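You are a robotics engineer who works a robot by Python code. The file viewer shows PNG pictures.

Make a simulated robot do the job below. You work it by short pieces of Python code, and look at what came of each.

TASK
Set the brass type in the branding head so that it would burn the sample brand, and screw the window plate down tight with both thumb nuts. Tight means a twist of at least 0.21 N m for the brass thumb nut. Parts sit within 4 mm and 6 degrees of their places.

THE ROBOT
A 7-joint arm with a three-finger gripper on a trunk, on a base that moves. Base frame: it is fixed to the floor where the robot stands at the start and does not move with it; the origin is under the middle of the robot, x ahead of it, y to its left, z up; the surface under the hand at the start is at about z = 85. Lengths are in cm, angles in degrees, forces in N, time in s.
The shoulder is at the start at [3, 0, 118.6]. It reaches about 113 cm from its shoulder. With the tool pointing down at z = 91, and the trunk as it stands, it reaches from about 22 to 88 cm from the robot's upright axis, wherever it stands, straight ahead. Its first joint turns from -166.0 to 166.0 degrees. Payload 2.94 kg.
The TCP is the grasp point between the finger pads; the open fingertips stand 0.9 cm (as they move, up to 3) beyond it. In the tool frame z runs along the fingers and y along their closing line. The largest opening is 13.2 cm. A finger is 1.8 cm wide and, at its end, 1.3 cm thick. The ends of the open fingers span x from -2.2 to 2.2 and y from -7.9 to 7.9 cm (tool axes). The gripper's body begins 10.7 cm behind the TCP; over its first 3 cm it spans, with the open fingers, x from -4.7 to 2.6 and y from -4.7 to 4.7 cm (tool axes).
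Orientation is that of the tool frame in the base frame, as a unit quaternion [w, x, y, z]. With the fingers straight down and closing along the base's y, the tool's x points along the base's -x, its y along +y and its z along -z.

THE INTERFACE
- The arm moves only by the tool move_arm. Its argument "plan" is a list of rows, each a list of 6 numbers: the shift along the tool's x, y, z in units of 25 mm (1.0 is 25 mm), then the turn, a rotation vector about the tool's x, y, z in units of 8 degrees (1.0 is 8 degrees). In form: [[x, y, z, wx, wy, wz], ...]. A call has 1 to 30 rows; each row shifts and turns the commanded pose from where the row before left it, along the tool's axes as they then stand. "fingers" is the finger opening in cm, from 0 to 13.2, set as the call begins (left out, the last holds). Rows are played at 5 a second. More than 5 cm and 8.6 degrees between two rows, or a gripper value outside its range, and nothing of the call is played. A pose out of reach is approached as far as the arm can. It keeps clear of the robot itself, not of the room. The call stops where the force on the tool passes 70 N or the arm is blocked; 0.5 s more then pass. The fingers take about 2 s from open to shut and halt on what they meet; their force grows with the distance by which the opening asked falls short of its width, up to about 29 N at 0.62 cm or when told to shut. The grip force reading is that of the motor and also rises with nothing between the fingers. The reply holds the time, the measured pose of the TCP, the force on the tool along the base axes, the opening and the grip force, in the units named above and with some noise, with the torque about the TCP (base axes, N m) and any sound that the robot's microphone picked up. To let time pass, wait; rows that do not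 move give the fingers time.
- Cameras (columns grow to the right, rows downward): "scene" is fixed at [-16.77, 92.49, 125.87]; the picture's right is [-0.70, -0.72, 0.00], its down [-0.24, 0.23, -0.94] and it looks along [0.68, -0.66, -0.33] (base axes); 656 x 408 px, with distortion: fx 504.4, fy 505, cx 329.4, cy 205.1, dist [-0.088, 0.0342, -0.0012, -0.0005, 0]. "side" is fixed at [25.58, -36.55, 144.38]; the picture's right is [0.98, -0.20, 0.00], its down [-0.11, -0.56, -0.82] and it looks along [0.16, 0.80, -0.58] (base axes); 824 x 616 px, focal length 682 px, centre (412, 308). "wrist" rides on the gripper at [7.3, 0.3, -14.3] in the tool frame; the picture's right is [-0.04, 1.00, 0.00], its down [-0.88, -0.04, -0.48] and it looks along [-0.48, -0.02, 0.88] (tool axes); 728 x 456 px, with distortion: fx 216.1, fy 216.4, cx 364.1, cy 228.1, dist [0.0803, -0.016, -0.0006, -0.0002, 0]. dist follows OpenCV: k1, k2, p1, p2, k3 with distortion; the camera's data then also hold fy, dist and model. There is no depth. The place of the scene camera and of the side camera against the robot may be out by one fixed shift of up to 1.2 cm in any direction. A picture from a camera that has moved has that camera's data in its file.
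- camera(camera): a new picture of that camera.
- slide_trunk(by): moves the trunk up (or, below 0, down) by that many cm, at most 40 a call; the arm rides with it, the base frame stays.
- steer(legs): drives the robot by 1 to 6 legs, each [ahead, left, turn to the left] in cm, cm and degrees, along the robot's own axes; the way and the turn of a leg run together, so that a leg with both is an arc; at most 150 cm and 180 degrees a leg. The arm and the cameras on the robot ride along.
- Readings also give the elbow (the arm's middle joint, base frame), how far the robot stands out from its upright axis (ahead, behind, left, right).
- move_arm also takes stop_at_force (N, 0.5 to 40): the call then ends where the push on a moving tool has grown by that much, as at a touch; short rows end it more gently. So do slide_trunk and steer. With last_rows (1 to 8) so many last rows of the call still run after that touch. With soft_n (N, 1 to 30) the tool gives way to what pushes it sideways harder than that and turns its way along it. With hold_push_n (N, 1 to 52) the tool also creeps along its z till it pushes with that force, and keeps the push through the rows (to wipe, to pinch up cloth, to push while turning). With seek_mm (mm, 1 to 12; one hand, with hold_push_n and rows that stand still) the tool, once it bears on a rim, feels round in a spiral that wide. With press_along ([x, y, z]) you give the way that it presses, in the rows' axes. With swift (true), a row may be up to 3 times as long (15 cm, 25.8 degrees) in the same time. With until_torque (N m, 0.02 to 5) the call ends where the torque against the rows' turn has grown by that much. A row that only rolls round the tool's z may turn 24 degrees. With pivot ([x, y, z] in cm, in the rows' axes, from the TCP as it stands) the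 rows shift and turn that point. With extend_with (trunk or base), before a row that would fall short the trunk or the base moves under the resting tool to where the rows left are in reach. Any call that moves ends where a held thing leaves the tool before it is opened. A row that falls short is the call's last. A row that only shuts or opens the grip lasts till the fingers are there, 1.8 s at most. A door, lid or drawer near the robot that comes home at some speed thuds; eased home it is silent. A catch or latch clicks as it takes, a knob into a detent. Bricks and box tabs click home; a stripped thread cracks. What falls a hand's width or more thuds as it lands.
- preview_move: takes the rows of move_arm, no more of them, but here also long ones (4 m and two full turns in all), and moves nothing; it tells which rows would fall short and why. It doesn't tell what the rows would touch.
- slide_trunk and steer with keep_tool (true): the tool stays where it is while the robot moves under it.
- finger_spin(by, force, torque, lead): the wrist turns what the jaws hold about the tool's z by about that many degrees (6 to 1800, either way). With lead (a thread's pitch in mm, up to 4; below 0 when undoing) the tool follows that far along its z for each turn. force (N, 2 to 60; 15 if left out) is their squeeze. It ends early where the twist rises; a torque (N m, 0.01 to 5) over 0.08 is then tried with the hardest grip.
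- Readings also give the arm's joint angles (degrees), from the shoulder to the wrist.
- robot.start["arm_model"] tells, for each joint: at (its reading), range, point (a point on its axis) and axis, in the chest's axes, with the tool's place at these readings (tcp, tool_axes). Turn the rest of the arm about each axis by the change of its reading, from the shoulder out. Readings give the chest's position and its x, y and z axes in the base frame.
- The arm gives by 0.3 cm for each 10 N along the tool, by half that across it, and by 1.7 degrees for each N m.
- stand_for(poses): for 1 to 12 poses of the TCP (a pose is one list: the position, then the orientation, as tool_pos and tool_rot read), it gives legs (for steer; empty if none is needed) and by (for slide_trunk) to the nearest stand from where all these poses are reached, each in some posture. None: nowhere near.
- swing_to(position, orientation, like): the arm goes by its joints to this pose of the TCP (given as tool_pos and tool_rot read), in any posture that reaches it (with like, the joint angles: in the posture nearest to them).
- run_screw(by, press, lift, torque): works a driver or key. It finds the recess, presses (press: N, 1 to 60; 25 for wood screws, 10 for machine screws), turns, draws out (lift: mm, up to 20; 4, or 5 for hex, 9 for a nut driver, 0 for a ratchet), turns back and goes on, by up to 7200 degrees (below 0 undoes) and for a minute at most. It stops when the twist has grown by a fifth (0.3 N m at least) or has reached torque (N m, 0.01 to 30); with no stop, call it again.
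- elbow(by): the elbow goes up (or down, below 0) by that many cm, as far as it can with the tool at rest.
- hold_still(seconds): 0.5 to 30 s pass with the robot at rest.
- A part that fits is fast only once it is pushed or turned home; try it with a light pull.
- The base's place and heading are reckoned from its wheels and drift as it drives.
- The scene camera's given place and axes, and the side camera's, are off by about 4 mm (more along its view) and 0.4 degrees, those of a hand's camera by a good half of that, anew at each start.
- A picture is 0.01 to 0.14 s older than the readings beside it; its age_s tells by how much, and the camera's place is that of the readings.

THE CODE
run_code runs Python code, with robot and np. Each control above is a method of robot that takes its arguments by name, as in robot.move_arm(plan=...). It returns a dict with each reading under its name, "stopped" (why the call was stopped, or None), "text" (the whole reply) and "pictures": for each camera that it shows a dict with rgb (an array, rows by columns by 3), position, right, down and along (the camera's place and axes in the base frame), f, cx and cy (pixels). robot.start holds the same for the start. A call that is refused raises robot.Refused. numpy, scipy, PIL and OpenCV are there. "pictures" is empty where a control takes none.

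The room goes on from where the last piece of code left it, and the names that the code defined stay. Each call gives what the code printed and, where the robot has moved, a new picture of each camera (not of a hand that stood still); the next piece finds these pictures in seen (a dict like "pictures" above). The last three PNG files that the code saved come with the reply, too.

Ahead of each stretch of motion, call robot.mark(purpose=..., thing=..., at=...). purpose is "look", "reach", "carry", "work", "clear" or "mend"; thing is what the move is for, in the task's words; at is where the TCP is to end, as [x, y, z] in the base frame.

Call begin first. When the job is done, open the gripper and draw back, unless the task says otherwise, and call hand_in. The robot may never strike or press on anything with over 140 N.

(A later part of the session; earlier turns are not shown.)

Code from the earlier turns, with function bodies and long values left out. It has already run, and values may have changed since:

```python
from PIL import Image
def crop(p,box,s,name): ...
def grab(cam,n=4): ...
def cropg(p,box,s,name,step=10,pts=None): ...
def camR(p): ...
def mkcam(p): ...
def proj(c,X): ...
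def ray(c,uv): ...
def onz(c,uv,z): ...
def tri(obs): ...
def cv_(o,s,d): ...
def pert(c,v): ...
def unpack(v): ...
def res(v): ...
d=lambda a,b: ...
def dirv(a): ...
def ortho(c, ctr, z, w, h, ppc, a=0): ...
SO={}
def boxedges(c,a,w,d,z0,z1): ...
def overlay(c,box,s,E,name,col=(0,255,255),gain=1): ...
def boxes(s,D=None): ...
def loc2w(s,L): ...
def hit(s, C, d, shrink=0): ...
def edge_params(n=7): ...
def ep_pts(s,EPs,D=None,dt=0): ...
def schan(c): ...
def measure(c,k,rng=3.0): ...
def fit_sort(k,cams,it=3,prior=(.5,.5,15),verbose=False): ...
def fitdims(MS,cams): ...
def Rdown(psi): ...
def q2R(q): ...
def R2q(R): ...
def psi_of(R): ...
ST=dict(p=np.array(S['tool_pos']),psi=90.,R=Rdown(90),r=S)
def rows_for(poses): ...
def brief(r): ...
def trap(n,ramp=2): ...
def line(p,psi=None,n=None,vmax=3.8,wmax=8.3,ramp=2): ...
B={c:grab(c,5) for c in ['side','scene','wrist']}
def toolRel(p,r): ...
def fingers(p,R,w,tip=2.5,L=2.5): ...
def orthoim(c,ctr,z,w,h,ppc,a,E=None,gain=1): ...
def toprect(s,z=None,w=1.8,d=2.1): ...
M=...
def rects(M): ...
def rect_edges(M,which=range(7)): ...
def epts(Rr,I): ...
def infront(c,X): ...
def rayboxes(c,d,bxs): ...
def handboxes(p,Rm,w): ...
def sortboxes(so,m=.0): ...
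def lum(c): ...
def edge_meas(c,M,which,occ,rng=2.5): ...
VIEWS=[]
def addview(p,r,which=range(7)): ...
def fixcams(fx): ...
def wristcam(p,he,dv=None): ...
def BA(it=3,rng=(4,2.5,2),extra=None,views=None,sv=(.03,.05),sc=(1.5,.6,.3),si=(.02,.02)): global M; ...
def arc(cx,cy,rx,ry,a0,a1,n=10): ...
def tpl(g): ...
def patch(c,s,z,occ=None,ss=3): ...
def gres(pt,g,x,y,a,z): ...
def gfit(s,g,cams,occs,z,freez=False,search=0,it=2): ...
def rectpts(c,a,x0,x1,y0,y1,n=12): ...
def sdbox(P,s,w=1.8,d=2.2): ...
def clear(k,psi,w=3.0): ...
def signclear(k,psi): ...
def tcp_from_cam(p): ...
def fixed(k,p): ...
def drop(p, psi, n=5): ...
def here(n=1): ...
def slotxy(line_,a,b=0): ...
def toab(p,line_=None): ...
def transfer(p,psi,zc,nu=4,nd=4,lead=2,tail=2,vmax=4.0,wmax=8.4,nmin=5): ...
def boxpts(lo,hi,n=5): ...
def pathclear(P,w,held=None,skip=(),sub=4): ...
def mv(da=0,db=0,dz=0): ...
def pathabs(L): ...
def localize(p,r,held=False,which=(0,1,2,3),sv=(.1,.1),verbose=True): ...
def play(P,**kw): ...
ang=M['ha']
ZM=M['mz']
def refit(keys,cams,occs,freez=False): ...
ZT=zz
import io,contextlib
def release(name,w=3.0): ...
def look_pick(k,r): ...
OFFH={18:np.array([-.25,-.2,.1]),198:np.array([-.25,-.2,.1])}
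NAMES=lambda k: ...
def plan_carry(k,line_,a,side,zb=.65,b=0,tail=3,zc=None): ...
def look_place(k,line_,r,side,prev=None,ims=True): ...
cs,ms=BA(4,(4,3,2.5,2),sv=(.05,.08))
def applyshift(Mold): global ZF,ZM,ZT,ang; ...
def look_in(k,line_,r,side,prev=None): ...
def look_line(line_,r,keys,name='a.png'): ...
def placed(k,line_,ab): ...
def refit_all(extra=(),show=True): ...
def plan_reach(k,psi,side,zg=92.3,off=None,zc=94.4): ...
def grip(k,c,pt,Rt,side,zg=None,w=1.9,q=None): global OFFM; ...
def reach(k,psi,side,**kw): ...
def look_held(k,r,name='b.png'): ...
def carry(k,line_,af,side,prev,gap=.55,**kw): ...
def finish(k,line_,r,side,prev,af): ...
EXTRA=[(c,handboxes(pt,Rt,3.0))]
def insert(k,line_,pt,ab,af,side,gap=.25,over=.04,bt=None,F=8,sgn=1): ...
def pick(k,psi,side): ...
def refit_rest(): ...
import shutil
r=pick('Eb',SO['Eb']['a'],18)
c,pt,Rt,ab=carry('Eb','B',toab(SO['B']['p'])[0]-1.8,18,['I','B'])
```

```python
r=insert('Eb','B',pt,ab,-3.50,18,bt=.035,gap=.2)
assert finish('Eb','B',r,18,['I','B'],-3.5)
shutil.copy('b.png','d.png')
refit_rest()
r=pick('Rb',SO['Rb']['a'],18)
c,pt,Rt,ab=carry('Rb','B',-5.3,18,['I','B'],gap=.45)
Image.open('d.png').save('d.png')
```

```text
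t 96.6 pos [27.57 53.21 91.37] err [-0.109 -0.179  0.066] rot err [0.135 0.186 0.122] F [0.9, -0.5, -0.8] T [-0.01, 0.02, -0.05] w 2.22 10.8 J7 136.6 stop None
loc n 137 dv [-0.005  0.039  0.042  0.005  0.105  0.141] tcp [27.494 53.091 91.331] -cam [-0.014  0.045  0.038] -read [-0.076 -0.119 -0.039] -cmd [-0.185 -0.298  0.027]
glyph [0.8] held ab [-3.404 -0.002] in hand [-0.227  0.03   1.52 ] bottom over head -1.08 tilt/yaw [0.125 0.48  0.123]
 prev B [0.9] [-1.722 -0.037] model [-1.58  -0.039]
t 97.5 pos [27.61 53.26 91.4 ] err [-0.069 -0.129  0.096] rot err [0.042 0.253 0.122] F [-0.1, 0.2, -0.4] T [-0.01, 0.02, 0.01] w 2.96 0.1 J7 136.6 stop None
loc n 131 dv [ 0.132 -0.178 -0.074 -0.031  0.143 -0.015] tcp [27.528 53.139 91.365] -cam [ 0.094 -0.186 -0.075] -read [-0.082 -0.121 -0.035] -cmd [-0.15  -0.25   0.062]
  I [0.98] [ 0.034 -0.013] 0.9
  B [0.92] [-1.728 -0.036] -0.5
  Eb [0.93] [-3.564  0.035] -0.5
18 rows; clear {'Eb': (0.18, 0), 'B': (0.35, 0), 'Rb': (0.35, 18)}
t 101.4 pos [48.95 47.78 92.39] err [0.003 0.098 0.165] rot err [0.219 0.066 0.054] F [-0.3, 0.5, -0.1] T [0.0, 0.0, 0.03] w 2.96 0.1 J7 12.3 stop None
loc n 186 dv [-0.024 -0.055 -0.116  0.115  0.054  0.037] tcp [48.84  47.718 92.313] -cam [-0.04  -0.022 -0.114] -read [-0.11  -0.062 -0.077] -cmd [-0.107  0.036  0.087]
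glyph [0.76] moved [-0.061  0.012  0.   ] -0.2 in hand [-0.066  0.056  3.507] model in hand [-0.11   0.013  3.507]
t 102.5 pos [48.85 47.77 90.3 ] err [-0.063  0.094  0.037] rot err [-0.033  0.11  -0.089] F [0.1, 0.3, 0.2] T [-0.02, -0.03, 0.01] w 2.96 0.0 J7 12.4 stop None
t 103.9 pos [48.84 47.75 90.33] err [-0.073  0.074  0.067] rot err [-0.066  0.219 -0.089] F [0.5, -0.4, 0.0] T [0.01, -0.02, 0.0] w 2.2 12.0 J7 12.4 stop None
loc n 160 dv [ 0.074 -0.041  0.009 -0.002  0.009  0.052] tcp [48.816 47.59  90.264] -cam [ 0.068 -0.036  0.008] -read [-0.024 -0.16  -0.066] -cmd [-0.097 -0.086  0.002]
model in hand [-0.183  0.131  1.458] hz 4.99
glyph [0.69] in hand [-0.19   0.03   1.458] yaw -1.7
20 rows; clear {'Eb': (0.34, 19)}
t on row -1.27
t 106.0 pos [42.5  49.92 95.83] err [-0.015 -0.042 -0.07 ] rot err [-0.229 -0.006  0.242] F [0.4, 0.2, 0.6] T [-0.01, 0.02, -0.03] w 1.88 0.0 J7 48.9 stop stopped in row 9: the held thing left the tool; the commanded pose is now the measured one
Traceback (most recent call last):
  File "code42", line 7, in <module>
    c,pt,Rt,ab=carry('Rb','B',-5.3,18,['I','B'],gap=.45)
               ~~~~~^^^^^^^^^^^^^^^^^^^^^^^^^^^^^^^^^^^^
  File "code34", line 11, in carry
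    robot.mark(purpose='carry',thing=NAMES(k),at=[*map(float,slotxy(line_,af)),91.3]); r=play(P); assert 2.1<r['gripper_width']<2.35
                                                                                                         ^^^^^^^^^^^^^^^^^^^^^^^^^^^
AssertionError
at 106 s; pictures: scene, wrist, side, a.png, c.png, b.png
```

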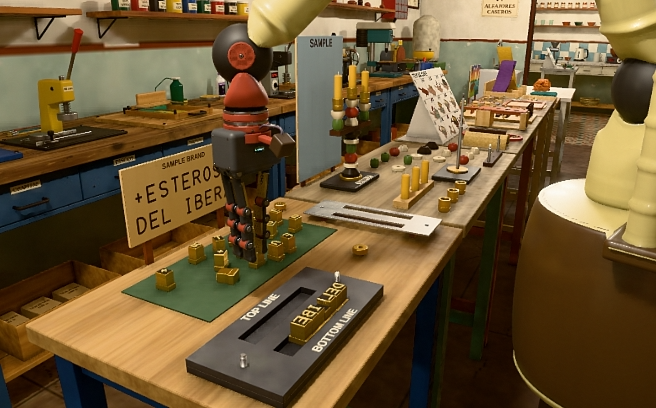

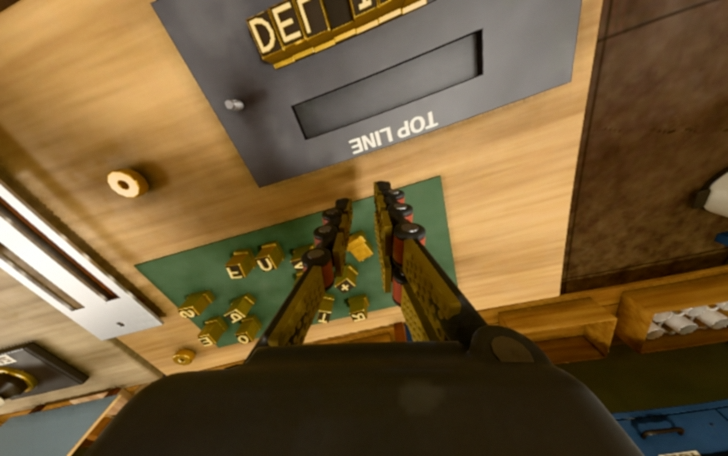

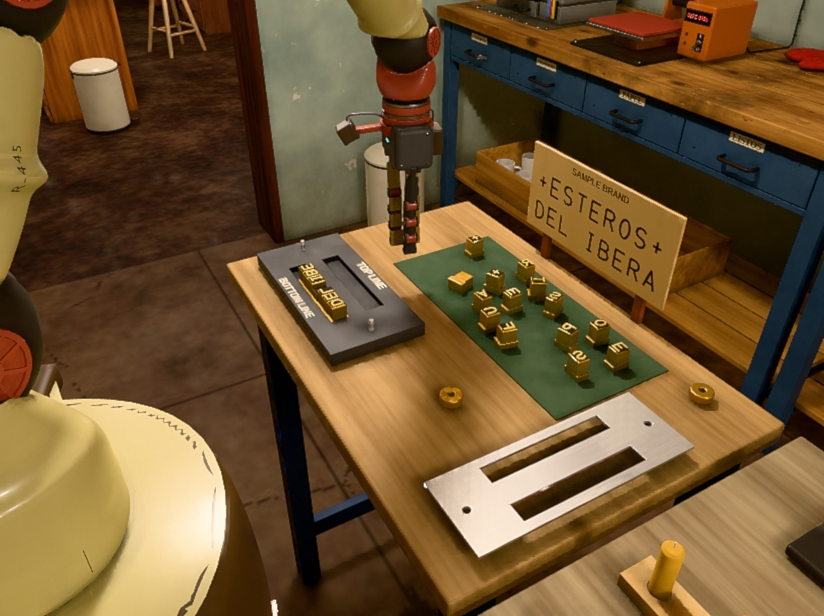

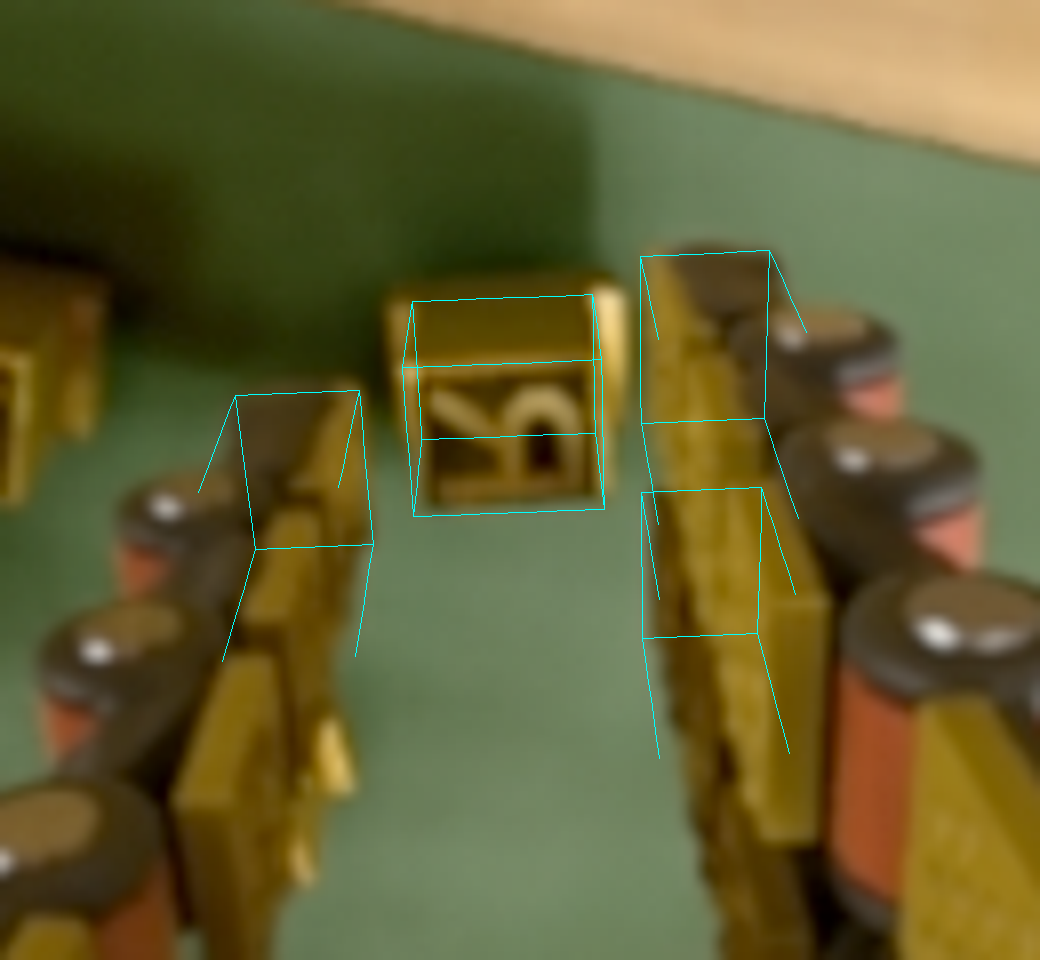

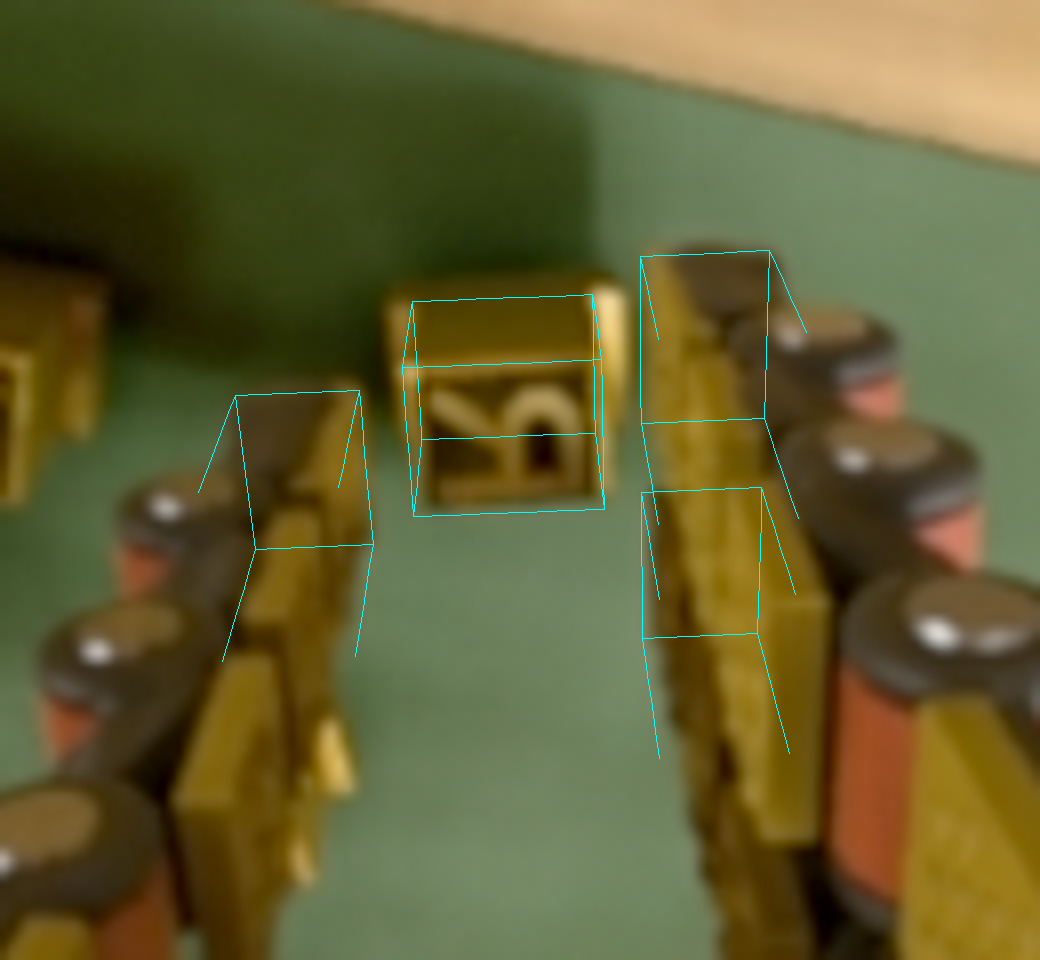

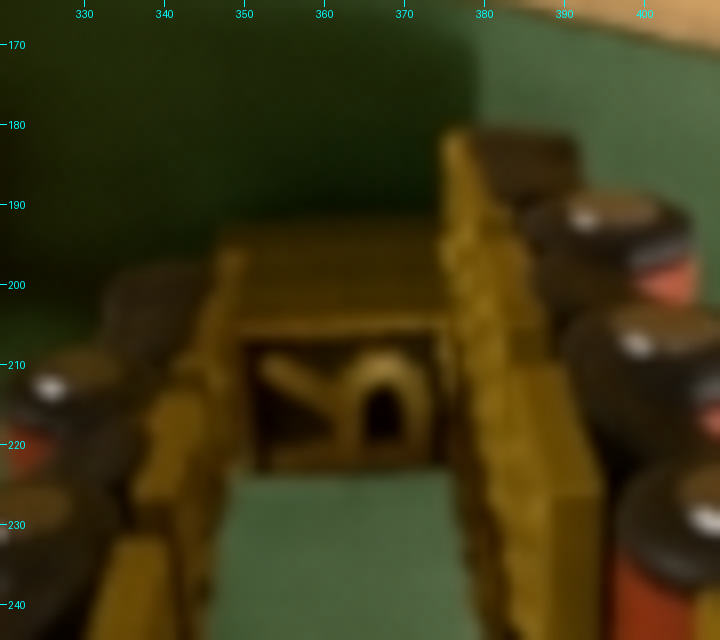

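```python
r=ST['r']; print(r['text'])
R_=q2R(r['tool_rot']); ST.update(p=np.array(r['tool_pos']),R=R_,psi=psi_of(R_))
SO['Rb']['held']=False
pw=grab('wrist',4); ps=grab('side',5); pc=grab('scene',5)
c,pt,Rt,occ=localize(pw,r,which=range(7))
cropg(ps,(435,255,515,315),15,'a.png'); cropg(pc,(195,245,265,300),16,'b.png'); cropg(pw,(330,220,390,290),14,'c.png')
for k,v in SO.items():
    if not v.get('gone'):
        q=dict(v); sc=gfit(q,k[0],[fixed('side',ps)],[None],ZT); print(k,sc,q['p']-v['p'],round(q['a']-v['a'],1))
```

```text
time_s: 106.0
tool_pos: [42.5, 49.92, 95.83]
tool_rot: [0.0, -0.027, 1.0, -0.002]
contact_force: [0.4, 0.2, 0.6]
ft_torque: [-0.01, 0.02, -0.03]
gripper_width: 1.88
gripper_force: 0.0
joint angles: [-51.7, 26.7, 25.6, 81.8, -0.2, 45.7, 48.9]
elbow: [21.99, 23.86, 148.83]
joints allow a turn about the tool's z of: [120.0, -220.0]
trunk travel left (down, up): [-25.0, 29.0]
robot x, y, heading: [0.19, -0.38, -0.1]
stands out: [48.9, 27.0, 56.5, 27.0]
chest position: [0.51, 0.62, 118.59]
chest axes: [[1.0, 0.0001, -0.0044], [-0.0001, 1.0, -0.0047], [0.0044, 0.0047, 1.0]]
stopped in row 9: the held thing left the tool; the commanded pose is now the measured one
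loc n 312 dv [ 0.014 -0.082  0.048 -0.064  0.059 -0.008] tcp [42.45  49.727 95.868] -cam [-0.001 -0.099  0.041] -read [-0.05  -0.193  0.038] -cmd [-0.05  -0.193  0.038]
+a [0.67] [0.046 0.005 0.   ] 1.6
Ra [0.89] [0.018 0.031 0.   ] -1.1
T [0.94] [-0.018  0.015  0.   ] -1.4
Sa [0.92] [ 0.023 -0.043  0.   ] 3.4
O [0.9] [ 0.001 -0.     0.   ] -0.2
Ea [0.96] [ 0.034 -0.029  0.   ] 0.9
+b [0.94] [ 0.035 -0.002  0.   ] -2.0
Ec [0.93] [0.034 0.01  0.   ] -0.4
P [0.96] [ 0.057 -0.015  0.   ] -0.1
Sb [0.95] [ 0.03  -0.017  0.   ] 0.3
A [0.96] [ 0.029 -0.036  0.   ] -0.0
U [0.96] [ 0.022 -0.012  0.   ] 1.2
F [0.96] [0.019 0.    0.   ] 1.0
at 106 s; pictures: a.png, b.png, c.png
```

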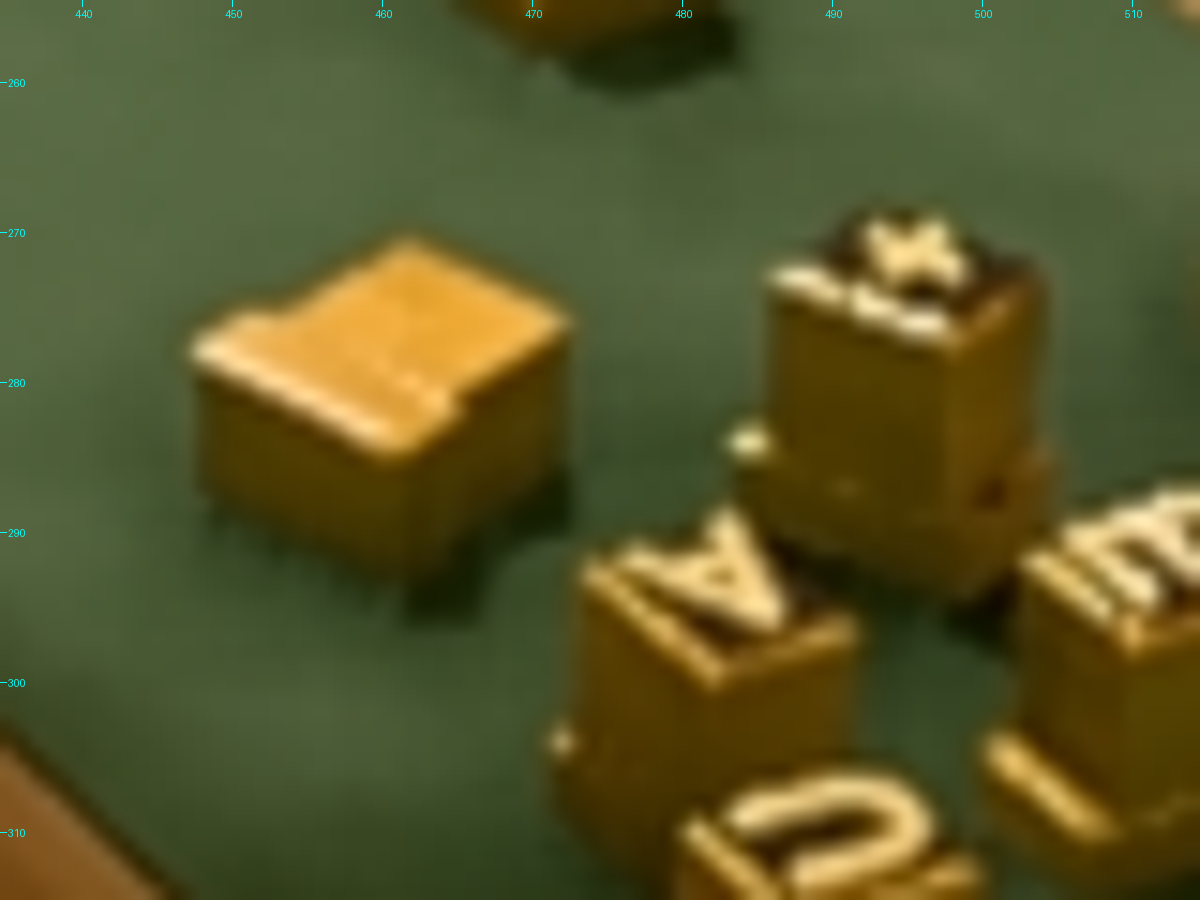

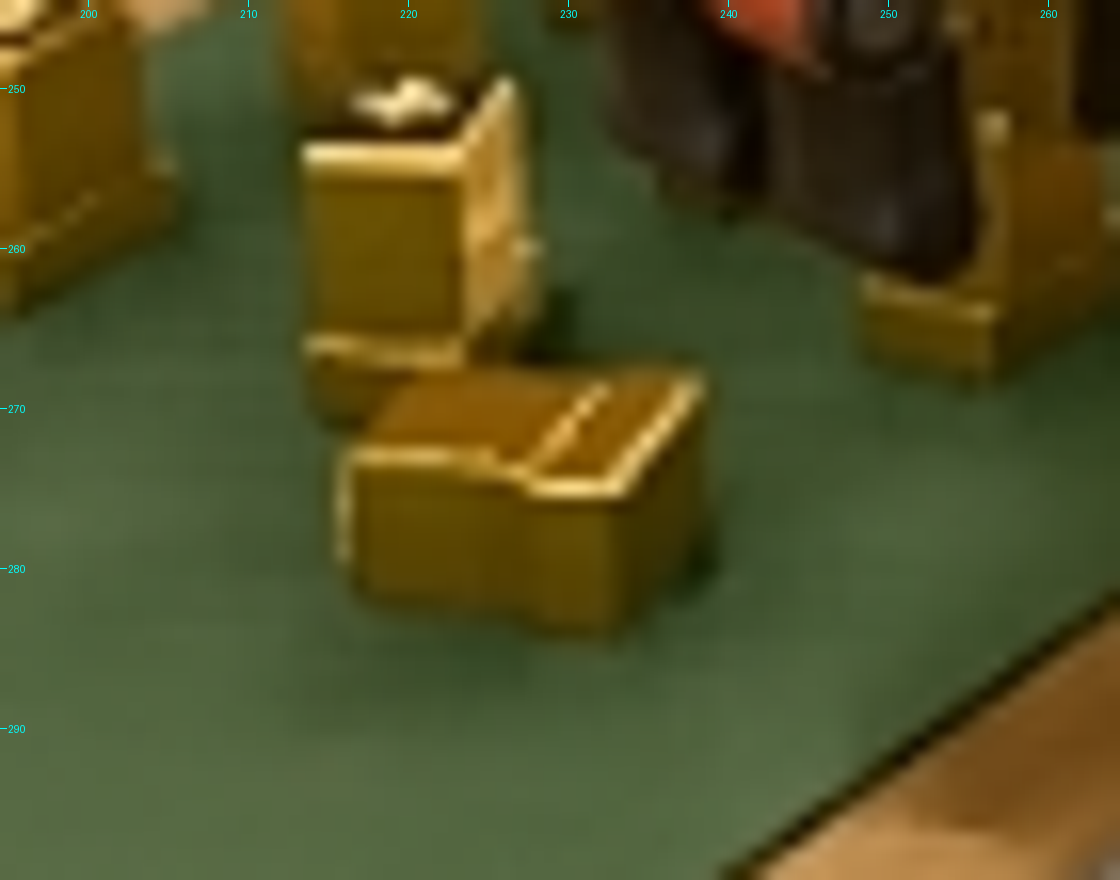

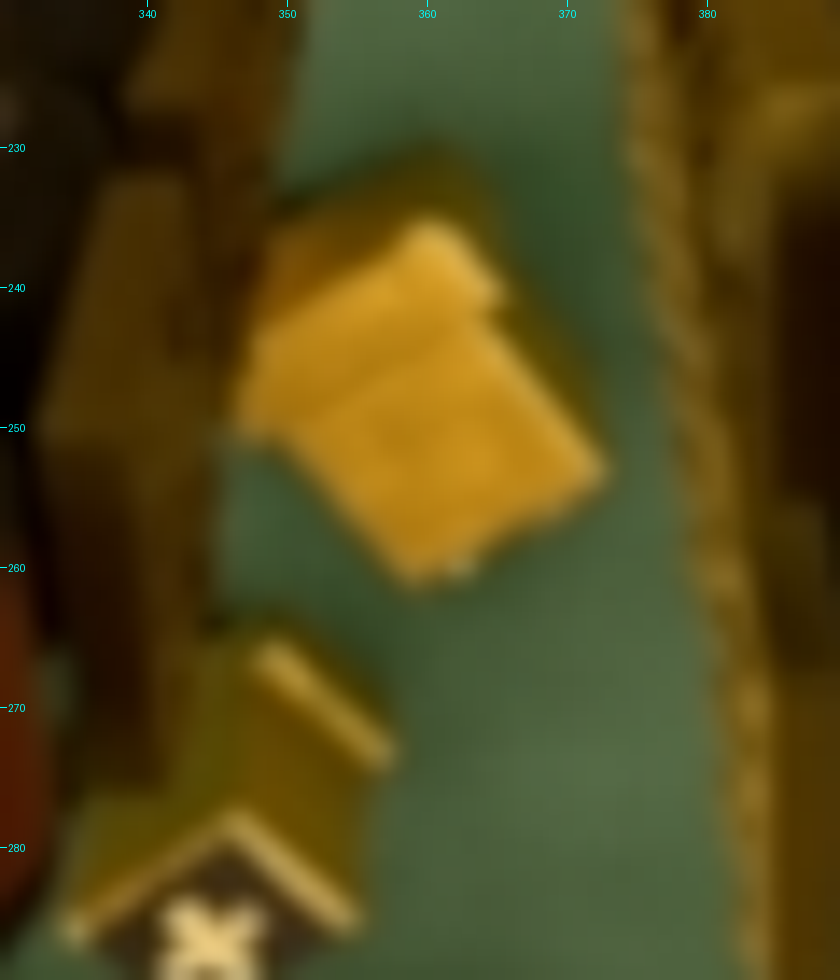

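```python
def toolbox(p,R,lo,hi):
    E=[]
    for ax in range(3):
        o=[i for i in range(3) if i!=ax]
        for s1 in(0,1):
            for s2 in(0,1):
                a=np.zeros(3);a[o[0]]=(lo,hi)[s1][o[0]];a[o[1]]=(lo,hi)[s2][o[1]];b=a.copy();a[ax]=lo[ax];b[ax]=hi[ax];E.append((p+R@a,p+R@b))
    return E
E=toolbox(pt,Rt,(-4.7,-4.7,-13.7),(2.6,4.7,-10.7))+toolbox(pt,Rt,(-2.8,-4.7,-18.2),(2.8,4.7,-10.7))
overlay(fixed('side',ps),(320,0,480,270),4.5,E,'a.png',gain=1.5)
overlay(fixed('scene',pc),(190,20,320,275),4.5,E,'b.png',gain=1.5)
pB,RB=tcp_from_cam(B['wrist'])
E=toolbox(pB,RB,(-4.7,-4.7,-13.7),(2.6,4.7,-10.7))+toolbox(pB,RB,(-2.8,-4.7,-18.2),(2.8,4.7,-10.7))+[(pB+RB@[-4.7,0,-10],pB+RB@[-4.7,0,-32]),(pB+RB@[0,0,-10],pB+RB@[0,0,-32])]
overlay(fixed('scene',B['scene']),(265,15,365,205),6,E,'c.png',gain=1.5)
# sign corners with the present calibration
sg=[tri([(fixed('side',ps),(430+a[0]/4-.5,a[1]/4-.5)),(fixed('scene',pc),(110+b[0]/7-.5,130+b[1]/7-.5))]) for a,b in [((1028,873),(858,60)),((388,885),(146,827)),((935,1238),(886,493))]]
MC=np.array([M['mx'],M['my'],ZM])
for q in sg: print(q,(q-MC)@dirv(ang-90),(q-MC)@dirv(ang))
print('Ra',(SO['Ra']['p']-MC)@dirv(ang),'T',(SO['T']['p']-MC)@dirv(ang))
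```

```text
[ 74.332  31.206 104.212] 15.175442670641594 13.053080591242818
[64.811 59.787 90.176] -14.949004482325433 12.88846435958542
[74.303 31.154 90.298] 15.215692410824648 13.009828061305443
Ra 6.178906657668112 T 4.790103300692298
at 106 s; pictures: a.png, b.png, c.png
```

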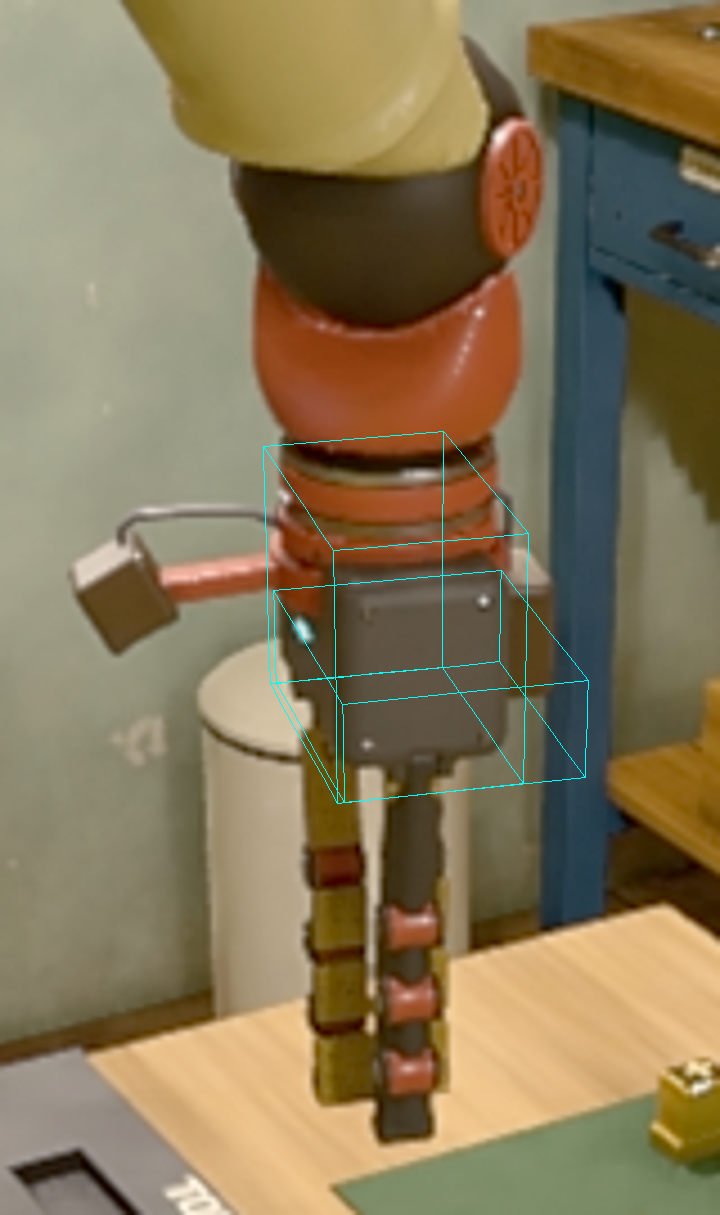

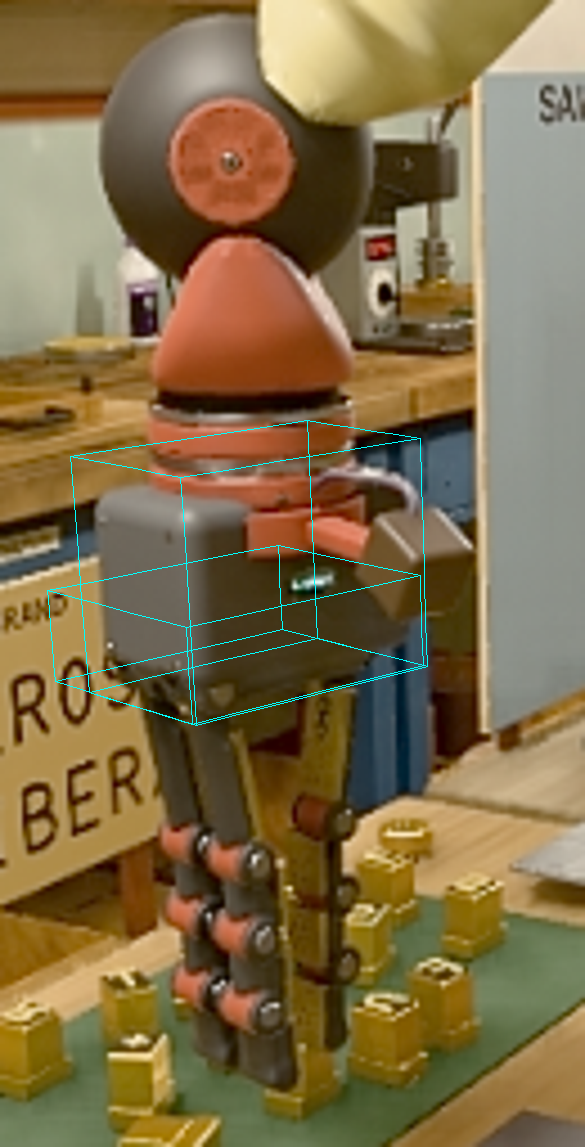

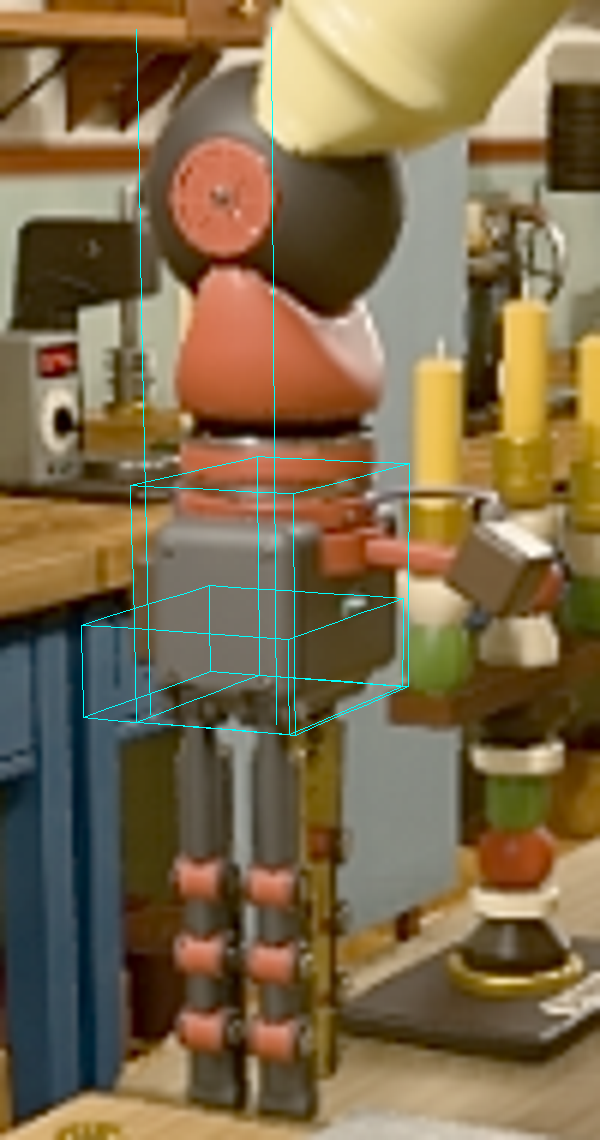

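```python
cs_=onz(fixed('side',ps),[(447.3,277.7),(460.5,284.7),(461.6,270.7),(472.3,275.8)],ZM+1.8); print(cs_)
f0=cs_[:2].mean(0); f1=cs_[2:].mean(0); az=np.degrees(np.arctan2(*(f1-f0)[1::-1])); print(f0,f1,np.linalg.norm(f1-f0),az)
SO['Rb'].update(p=(f0+f1)/2,a=az,h=1.8,gone=True,held=False)
GX={198:.18,18:.05}; ZGA=90.22; WG=1.8
def pick(k,psi,side,**kw):
    c,pt,Rt=reach(k,psi,side,**kw); s=SO[k]; q=dict(s); sc=gfit(q,k[0],[c],[None],ZT,search=.3)
    EXTRA.append((c,handboxes(pt,Rt,3.0)))
    if sc[0]<.85:
        assert np.linalg.norm(q['p']-s['p'])<.2,'unsure'
        q['p']=(q['p']+s['p'])/2; q['a']=s['a']
    s['p']=q['p']; shutil.copy('a.png','c.png')
    r=grip(k,c,pt,Rt,side,q=q,w=WG); look_held(k,r); print('offset',s['ih'][0]); assert -.1<s['ih'][0]<.34,'off centre'
    return r
def reach(k,psi,side,fingers=None,**kw):
    P=plan_reach(k,psi,side,**kw); t=robot.preview_move(plan=rows_for([(q[:3],Rdown(q[3])) for q in P]))['text']; assert t.startswith('every row'),t
    robot.mark(purpose='reach',thing=NAMES(k),at=[float(P[-1,0]),float(P[-1,1]),ZGA]); r=play(P,**({'fingers':fingers} if fingers else {})); return look_pick(k,r)
def transfer(p,psi,zc,nu=4,nd=4,lead=2,tail=2,vmax=4.0,wmax=8.4,nmin=5):
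    a=np.r_[ST['p'],ST['psi']]; b=np.r_[p,psi]; nh=nmin
    if a[2]>=zc: zc=a[2]; lead=0
    while np.diff(np.r_[0,trap(nh)]).max()*max(np.linalg.norm((b-a)[:2])/vmax,abs(b[3]-a[3])/wmax)>1: nh+=1
    N=lead+nh+tail; h=np.r_[np.zeros(lead),trap(nh),np.ones(tail)]
    P=a+h[:,None]*(b-a); up=np.r_[trap(nu),np.ones(N-nu)]; dn=np.r_[np.zeros(N-nd),trap(nd)]
    P[:,2]=a[2]+up*(zc-a[2])+dn*(b[2]-zc); return P
OFFM=np.array([-.1,-.1,.05])
r=pick('Ra',SO['Ra']['a'],18,fingers=3.0)
```

```text
[[48.755 49.728 87.076]
 [50.256 47.402 87.076]
 [51.445 51.277 87.076]
 [52.695 49.498 87.076]]
[49.505 48.565 87.076] [52.07  50.388 87.076] 3.1466987461298896 35.405057497339435
8 rows; clear {'Ra': (0.35, 8)}
t 107.9 pos [61.32 49.2  92.4 ] err [-0.06 -0.06  0.15] rot err [ 0.032 -0.227 -0.122] F [0.0, 0.5, -0.1] T [-0.01, 0.03, -0.04] w 2.98 0.1 J7 24.1 stop None
loc n 71 dv [ 0.082  0.073 -0.075  0.05  -0.016  0.024] tcp [61.266 49.134 92.329] -cam [ 0.085  0.088 -0.071] -read [-0.054 -0.066 -0.071] -cmd [-0.114 -0.126  0.079]
glyph [0.75] moved [0.005 0.036 0.   ] -1.6 in hand [0.021 0.075 3.523] model in hand [0.036 0.042 3.523]
t 109.1 pos [61.2  49.33 90.3 ] err [-0.189  0.028  0.159] rot err [ 0.032 -0.227 -0.122] F [0.4, -0.4, 0.8] T [0.02, 0.02, 0.0] w 2.98 0.0 J7 24.2 stop None
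t 110.4 pos [61.19 49.29 90.28] err [-0.199 -0.012  0.139] rot err [ 0.016 -0.113 -0.122] F [0.4, 0.6, 1.1] T [0.01, -0.04, 0.02] w 2.22 17.3 J7 24.2 stop None
loc n 67 dv [-0.055  0.087 -0.116  0.055  0.075 -0.   ] tcp [61.281 49.227 90.182] -cam [-0.074  0.1   -0.124] -read [ 0.091 -0.063 -0.098] -cmd [-0.109 -0.076  0.041]
model in hand [ 0.064 -0.027  1.376] hz 4.91
glyph [0.78] in hand [0.071 0.043 1.376] yaw -5.3
offset 0.0635346323960903
at 110 s; pictures: scene, wrist, side, a.png, c.png, b.png
```

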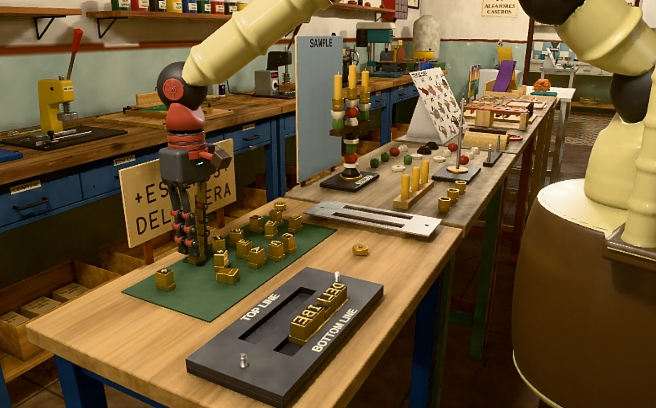

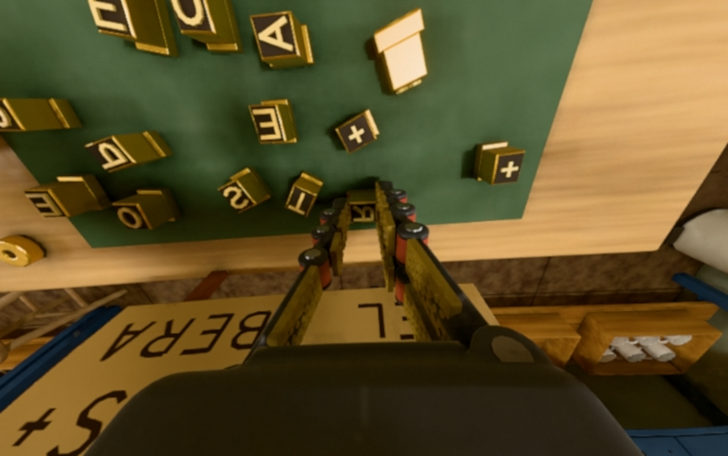

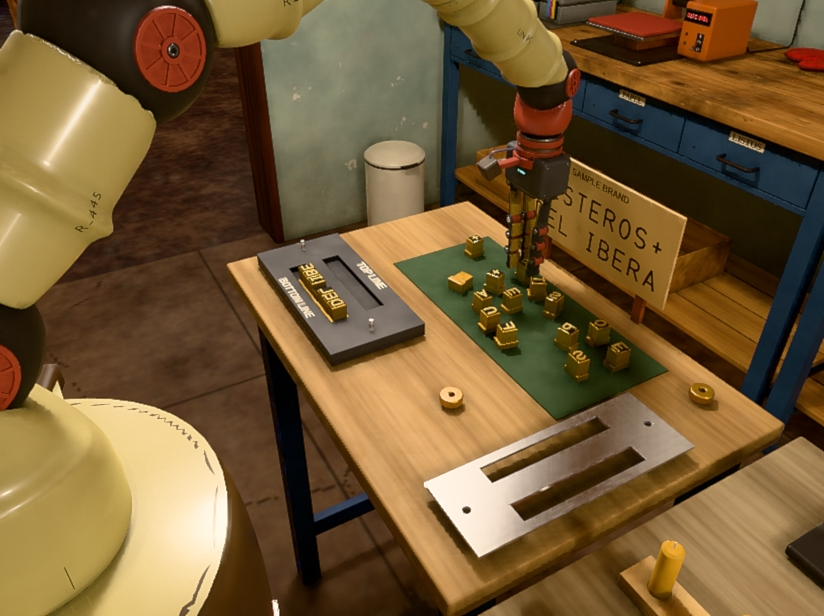

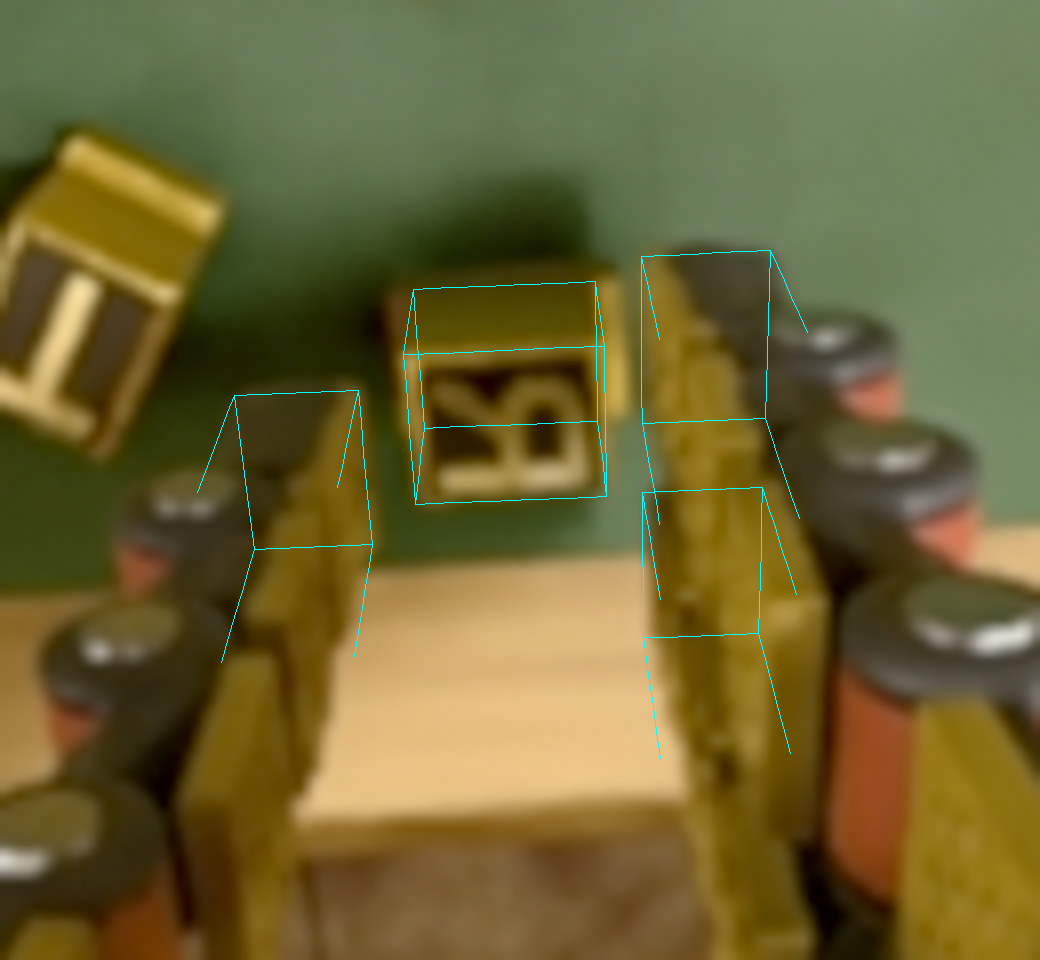

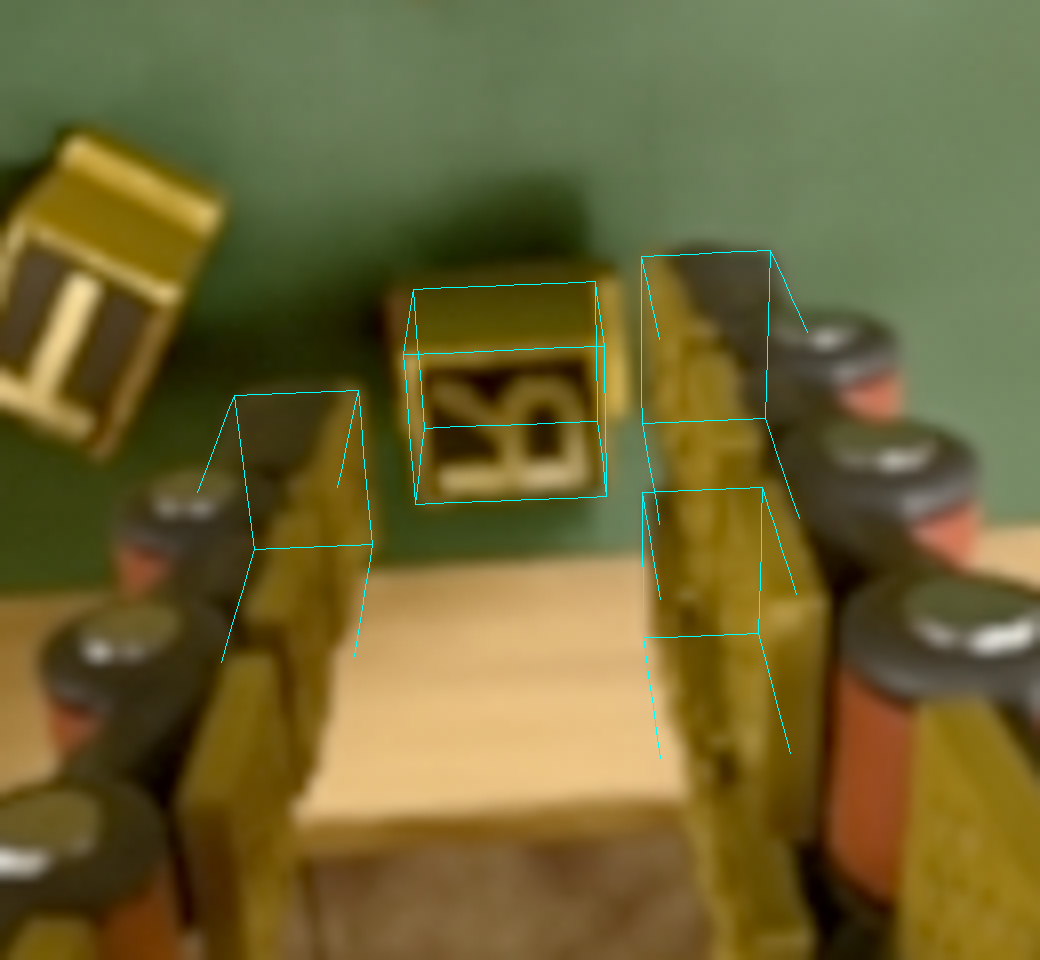

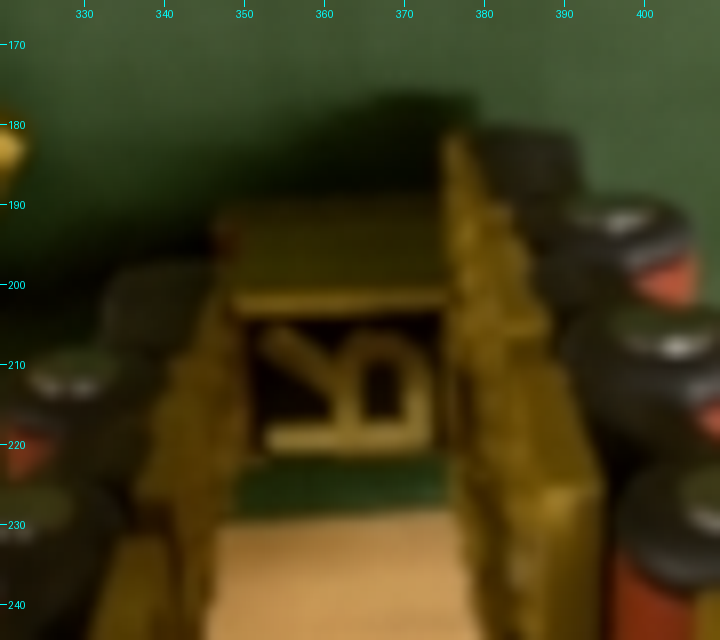

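```python
c,pt,Rt,ab=carry('Ra','B',-5.36,18,['I','B'],gap=.4)
ps=grab('side',2);pc=grab('scene',2)
cropg(ps,(270,225,360,325),10,'b.png'); cropg(pc,(260,280,355,365),11,'c.png')
```

```text
18 rows; clear {'Eb': (0.25, 17)}
t 114.4 pos [26.72 55.12 92.88] err [-0.294 -0.184  0.072] rot err [ 0.186 -0.135  0.122] F [0.6, -0.2, -1.4] T [-0.02, 0.0, 0.03] w 2.22 16.7 J7 138.7 stop None
loc n 134 dv [ 0.048 -0.203 -0.033 -0.027  0.132 -0.005] tcp [26.701 54.973 92.823] -cam [ 0.015 -0.21  -0.034] -read [-0.019 -0.147 -0.057] -cmd [-0.313 -0.332  0.014]
glyph [0.82] held ab [-5.771 -0.182] in hand [0.108 0.008 1.376] bottom over head 0.55 tilt/yaw [0.184 0.052 0.097]
 prev I [0.96] [ 0.062 -0.002] model [ 0.034 -0.013]
 prev B [0.96] [-1.701 -0.04 ] model [-1.728 -0.036]
at 114 s; pictures: scene, wrist, side, a.png, b.png, c.png
```

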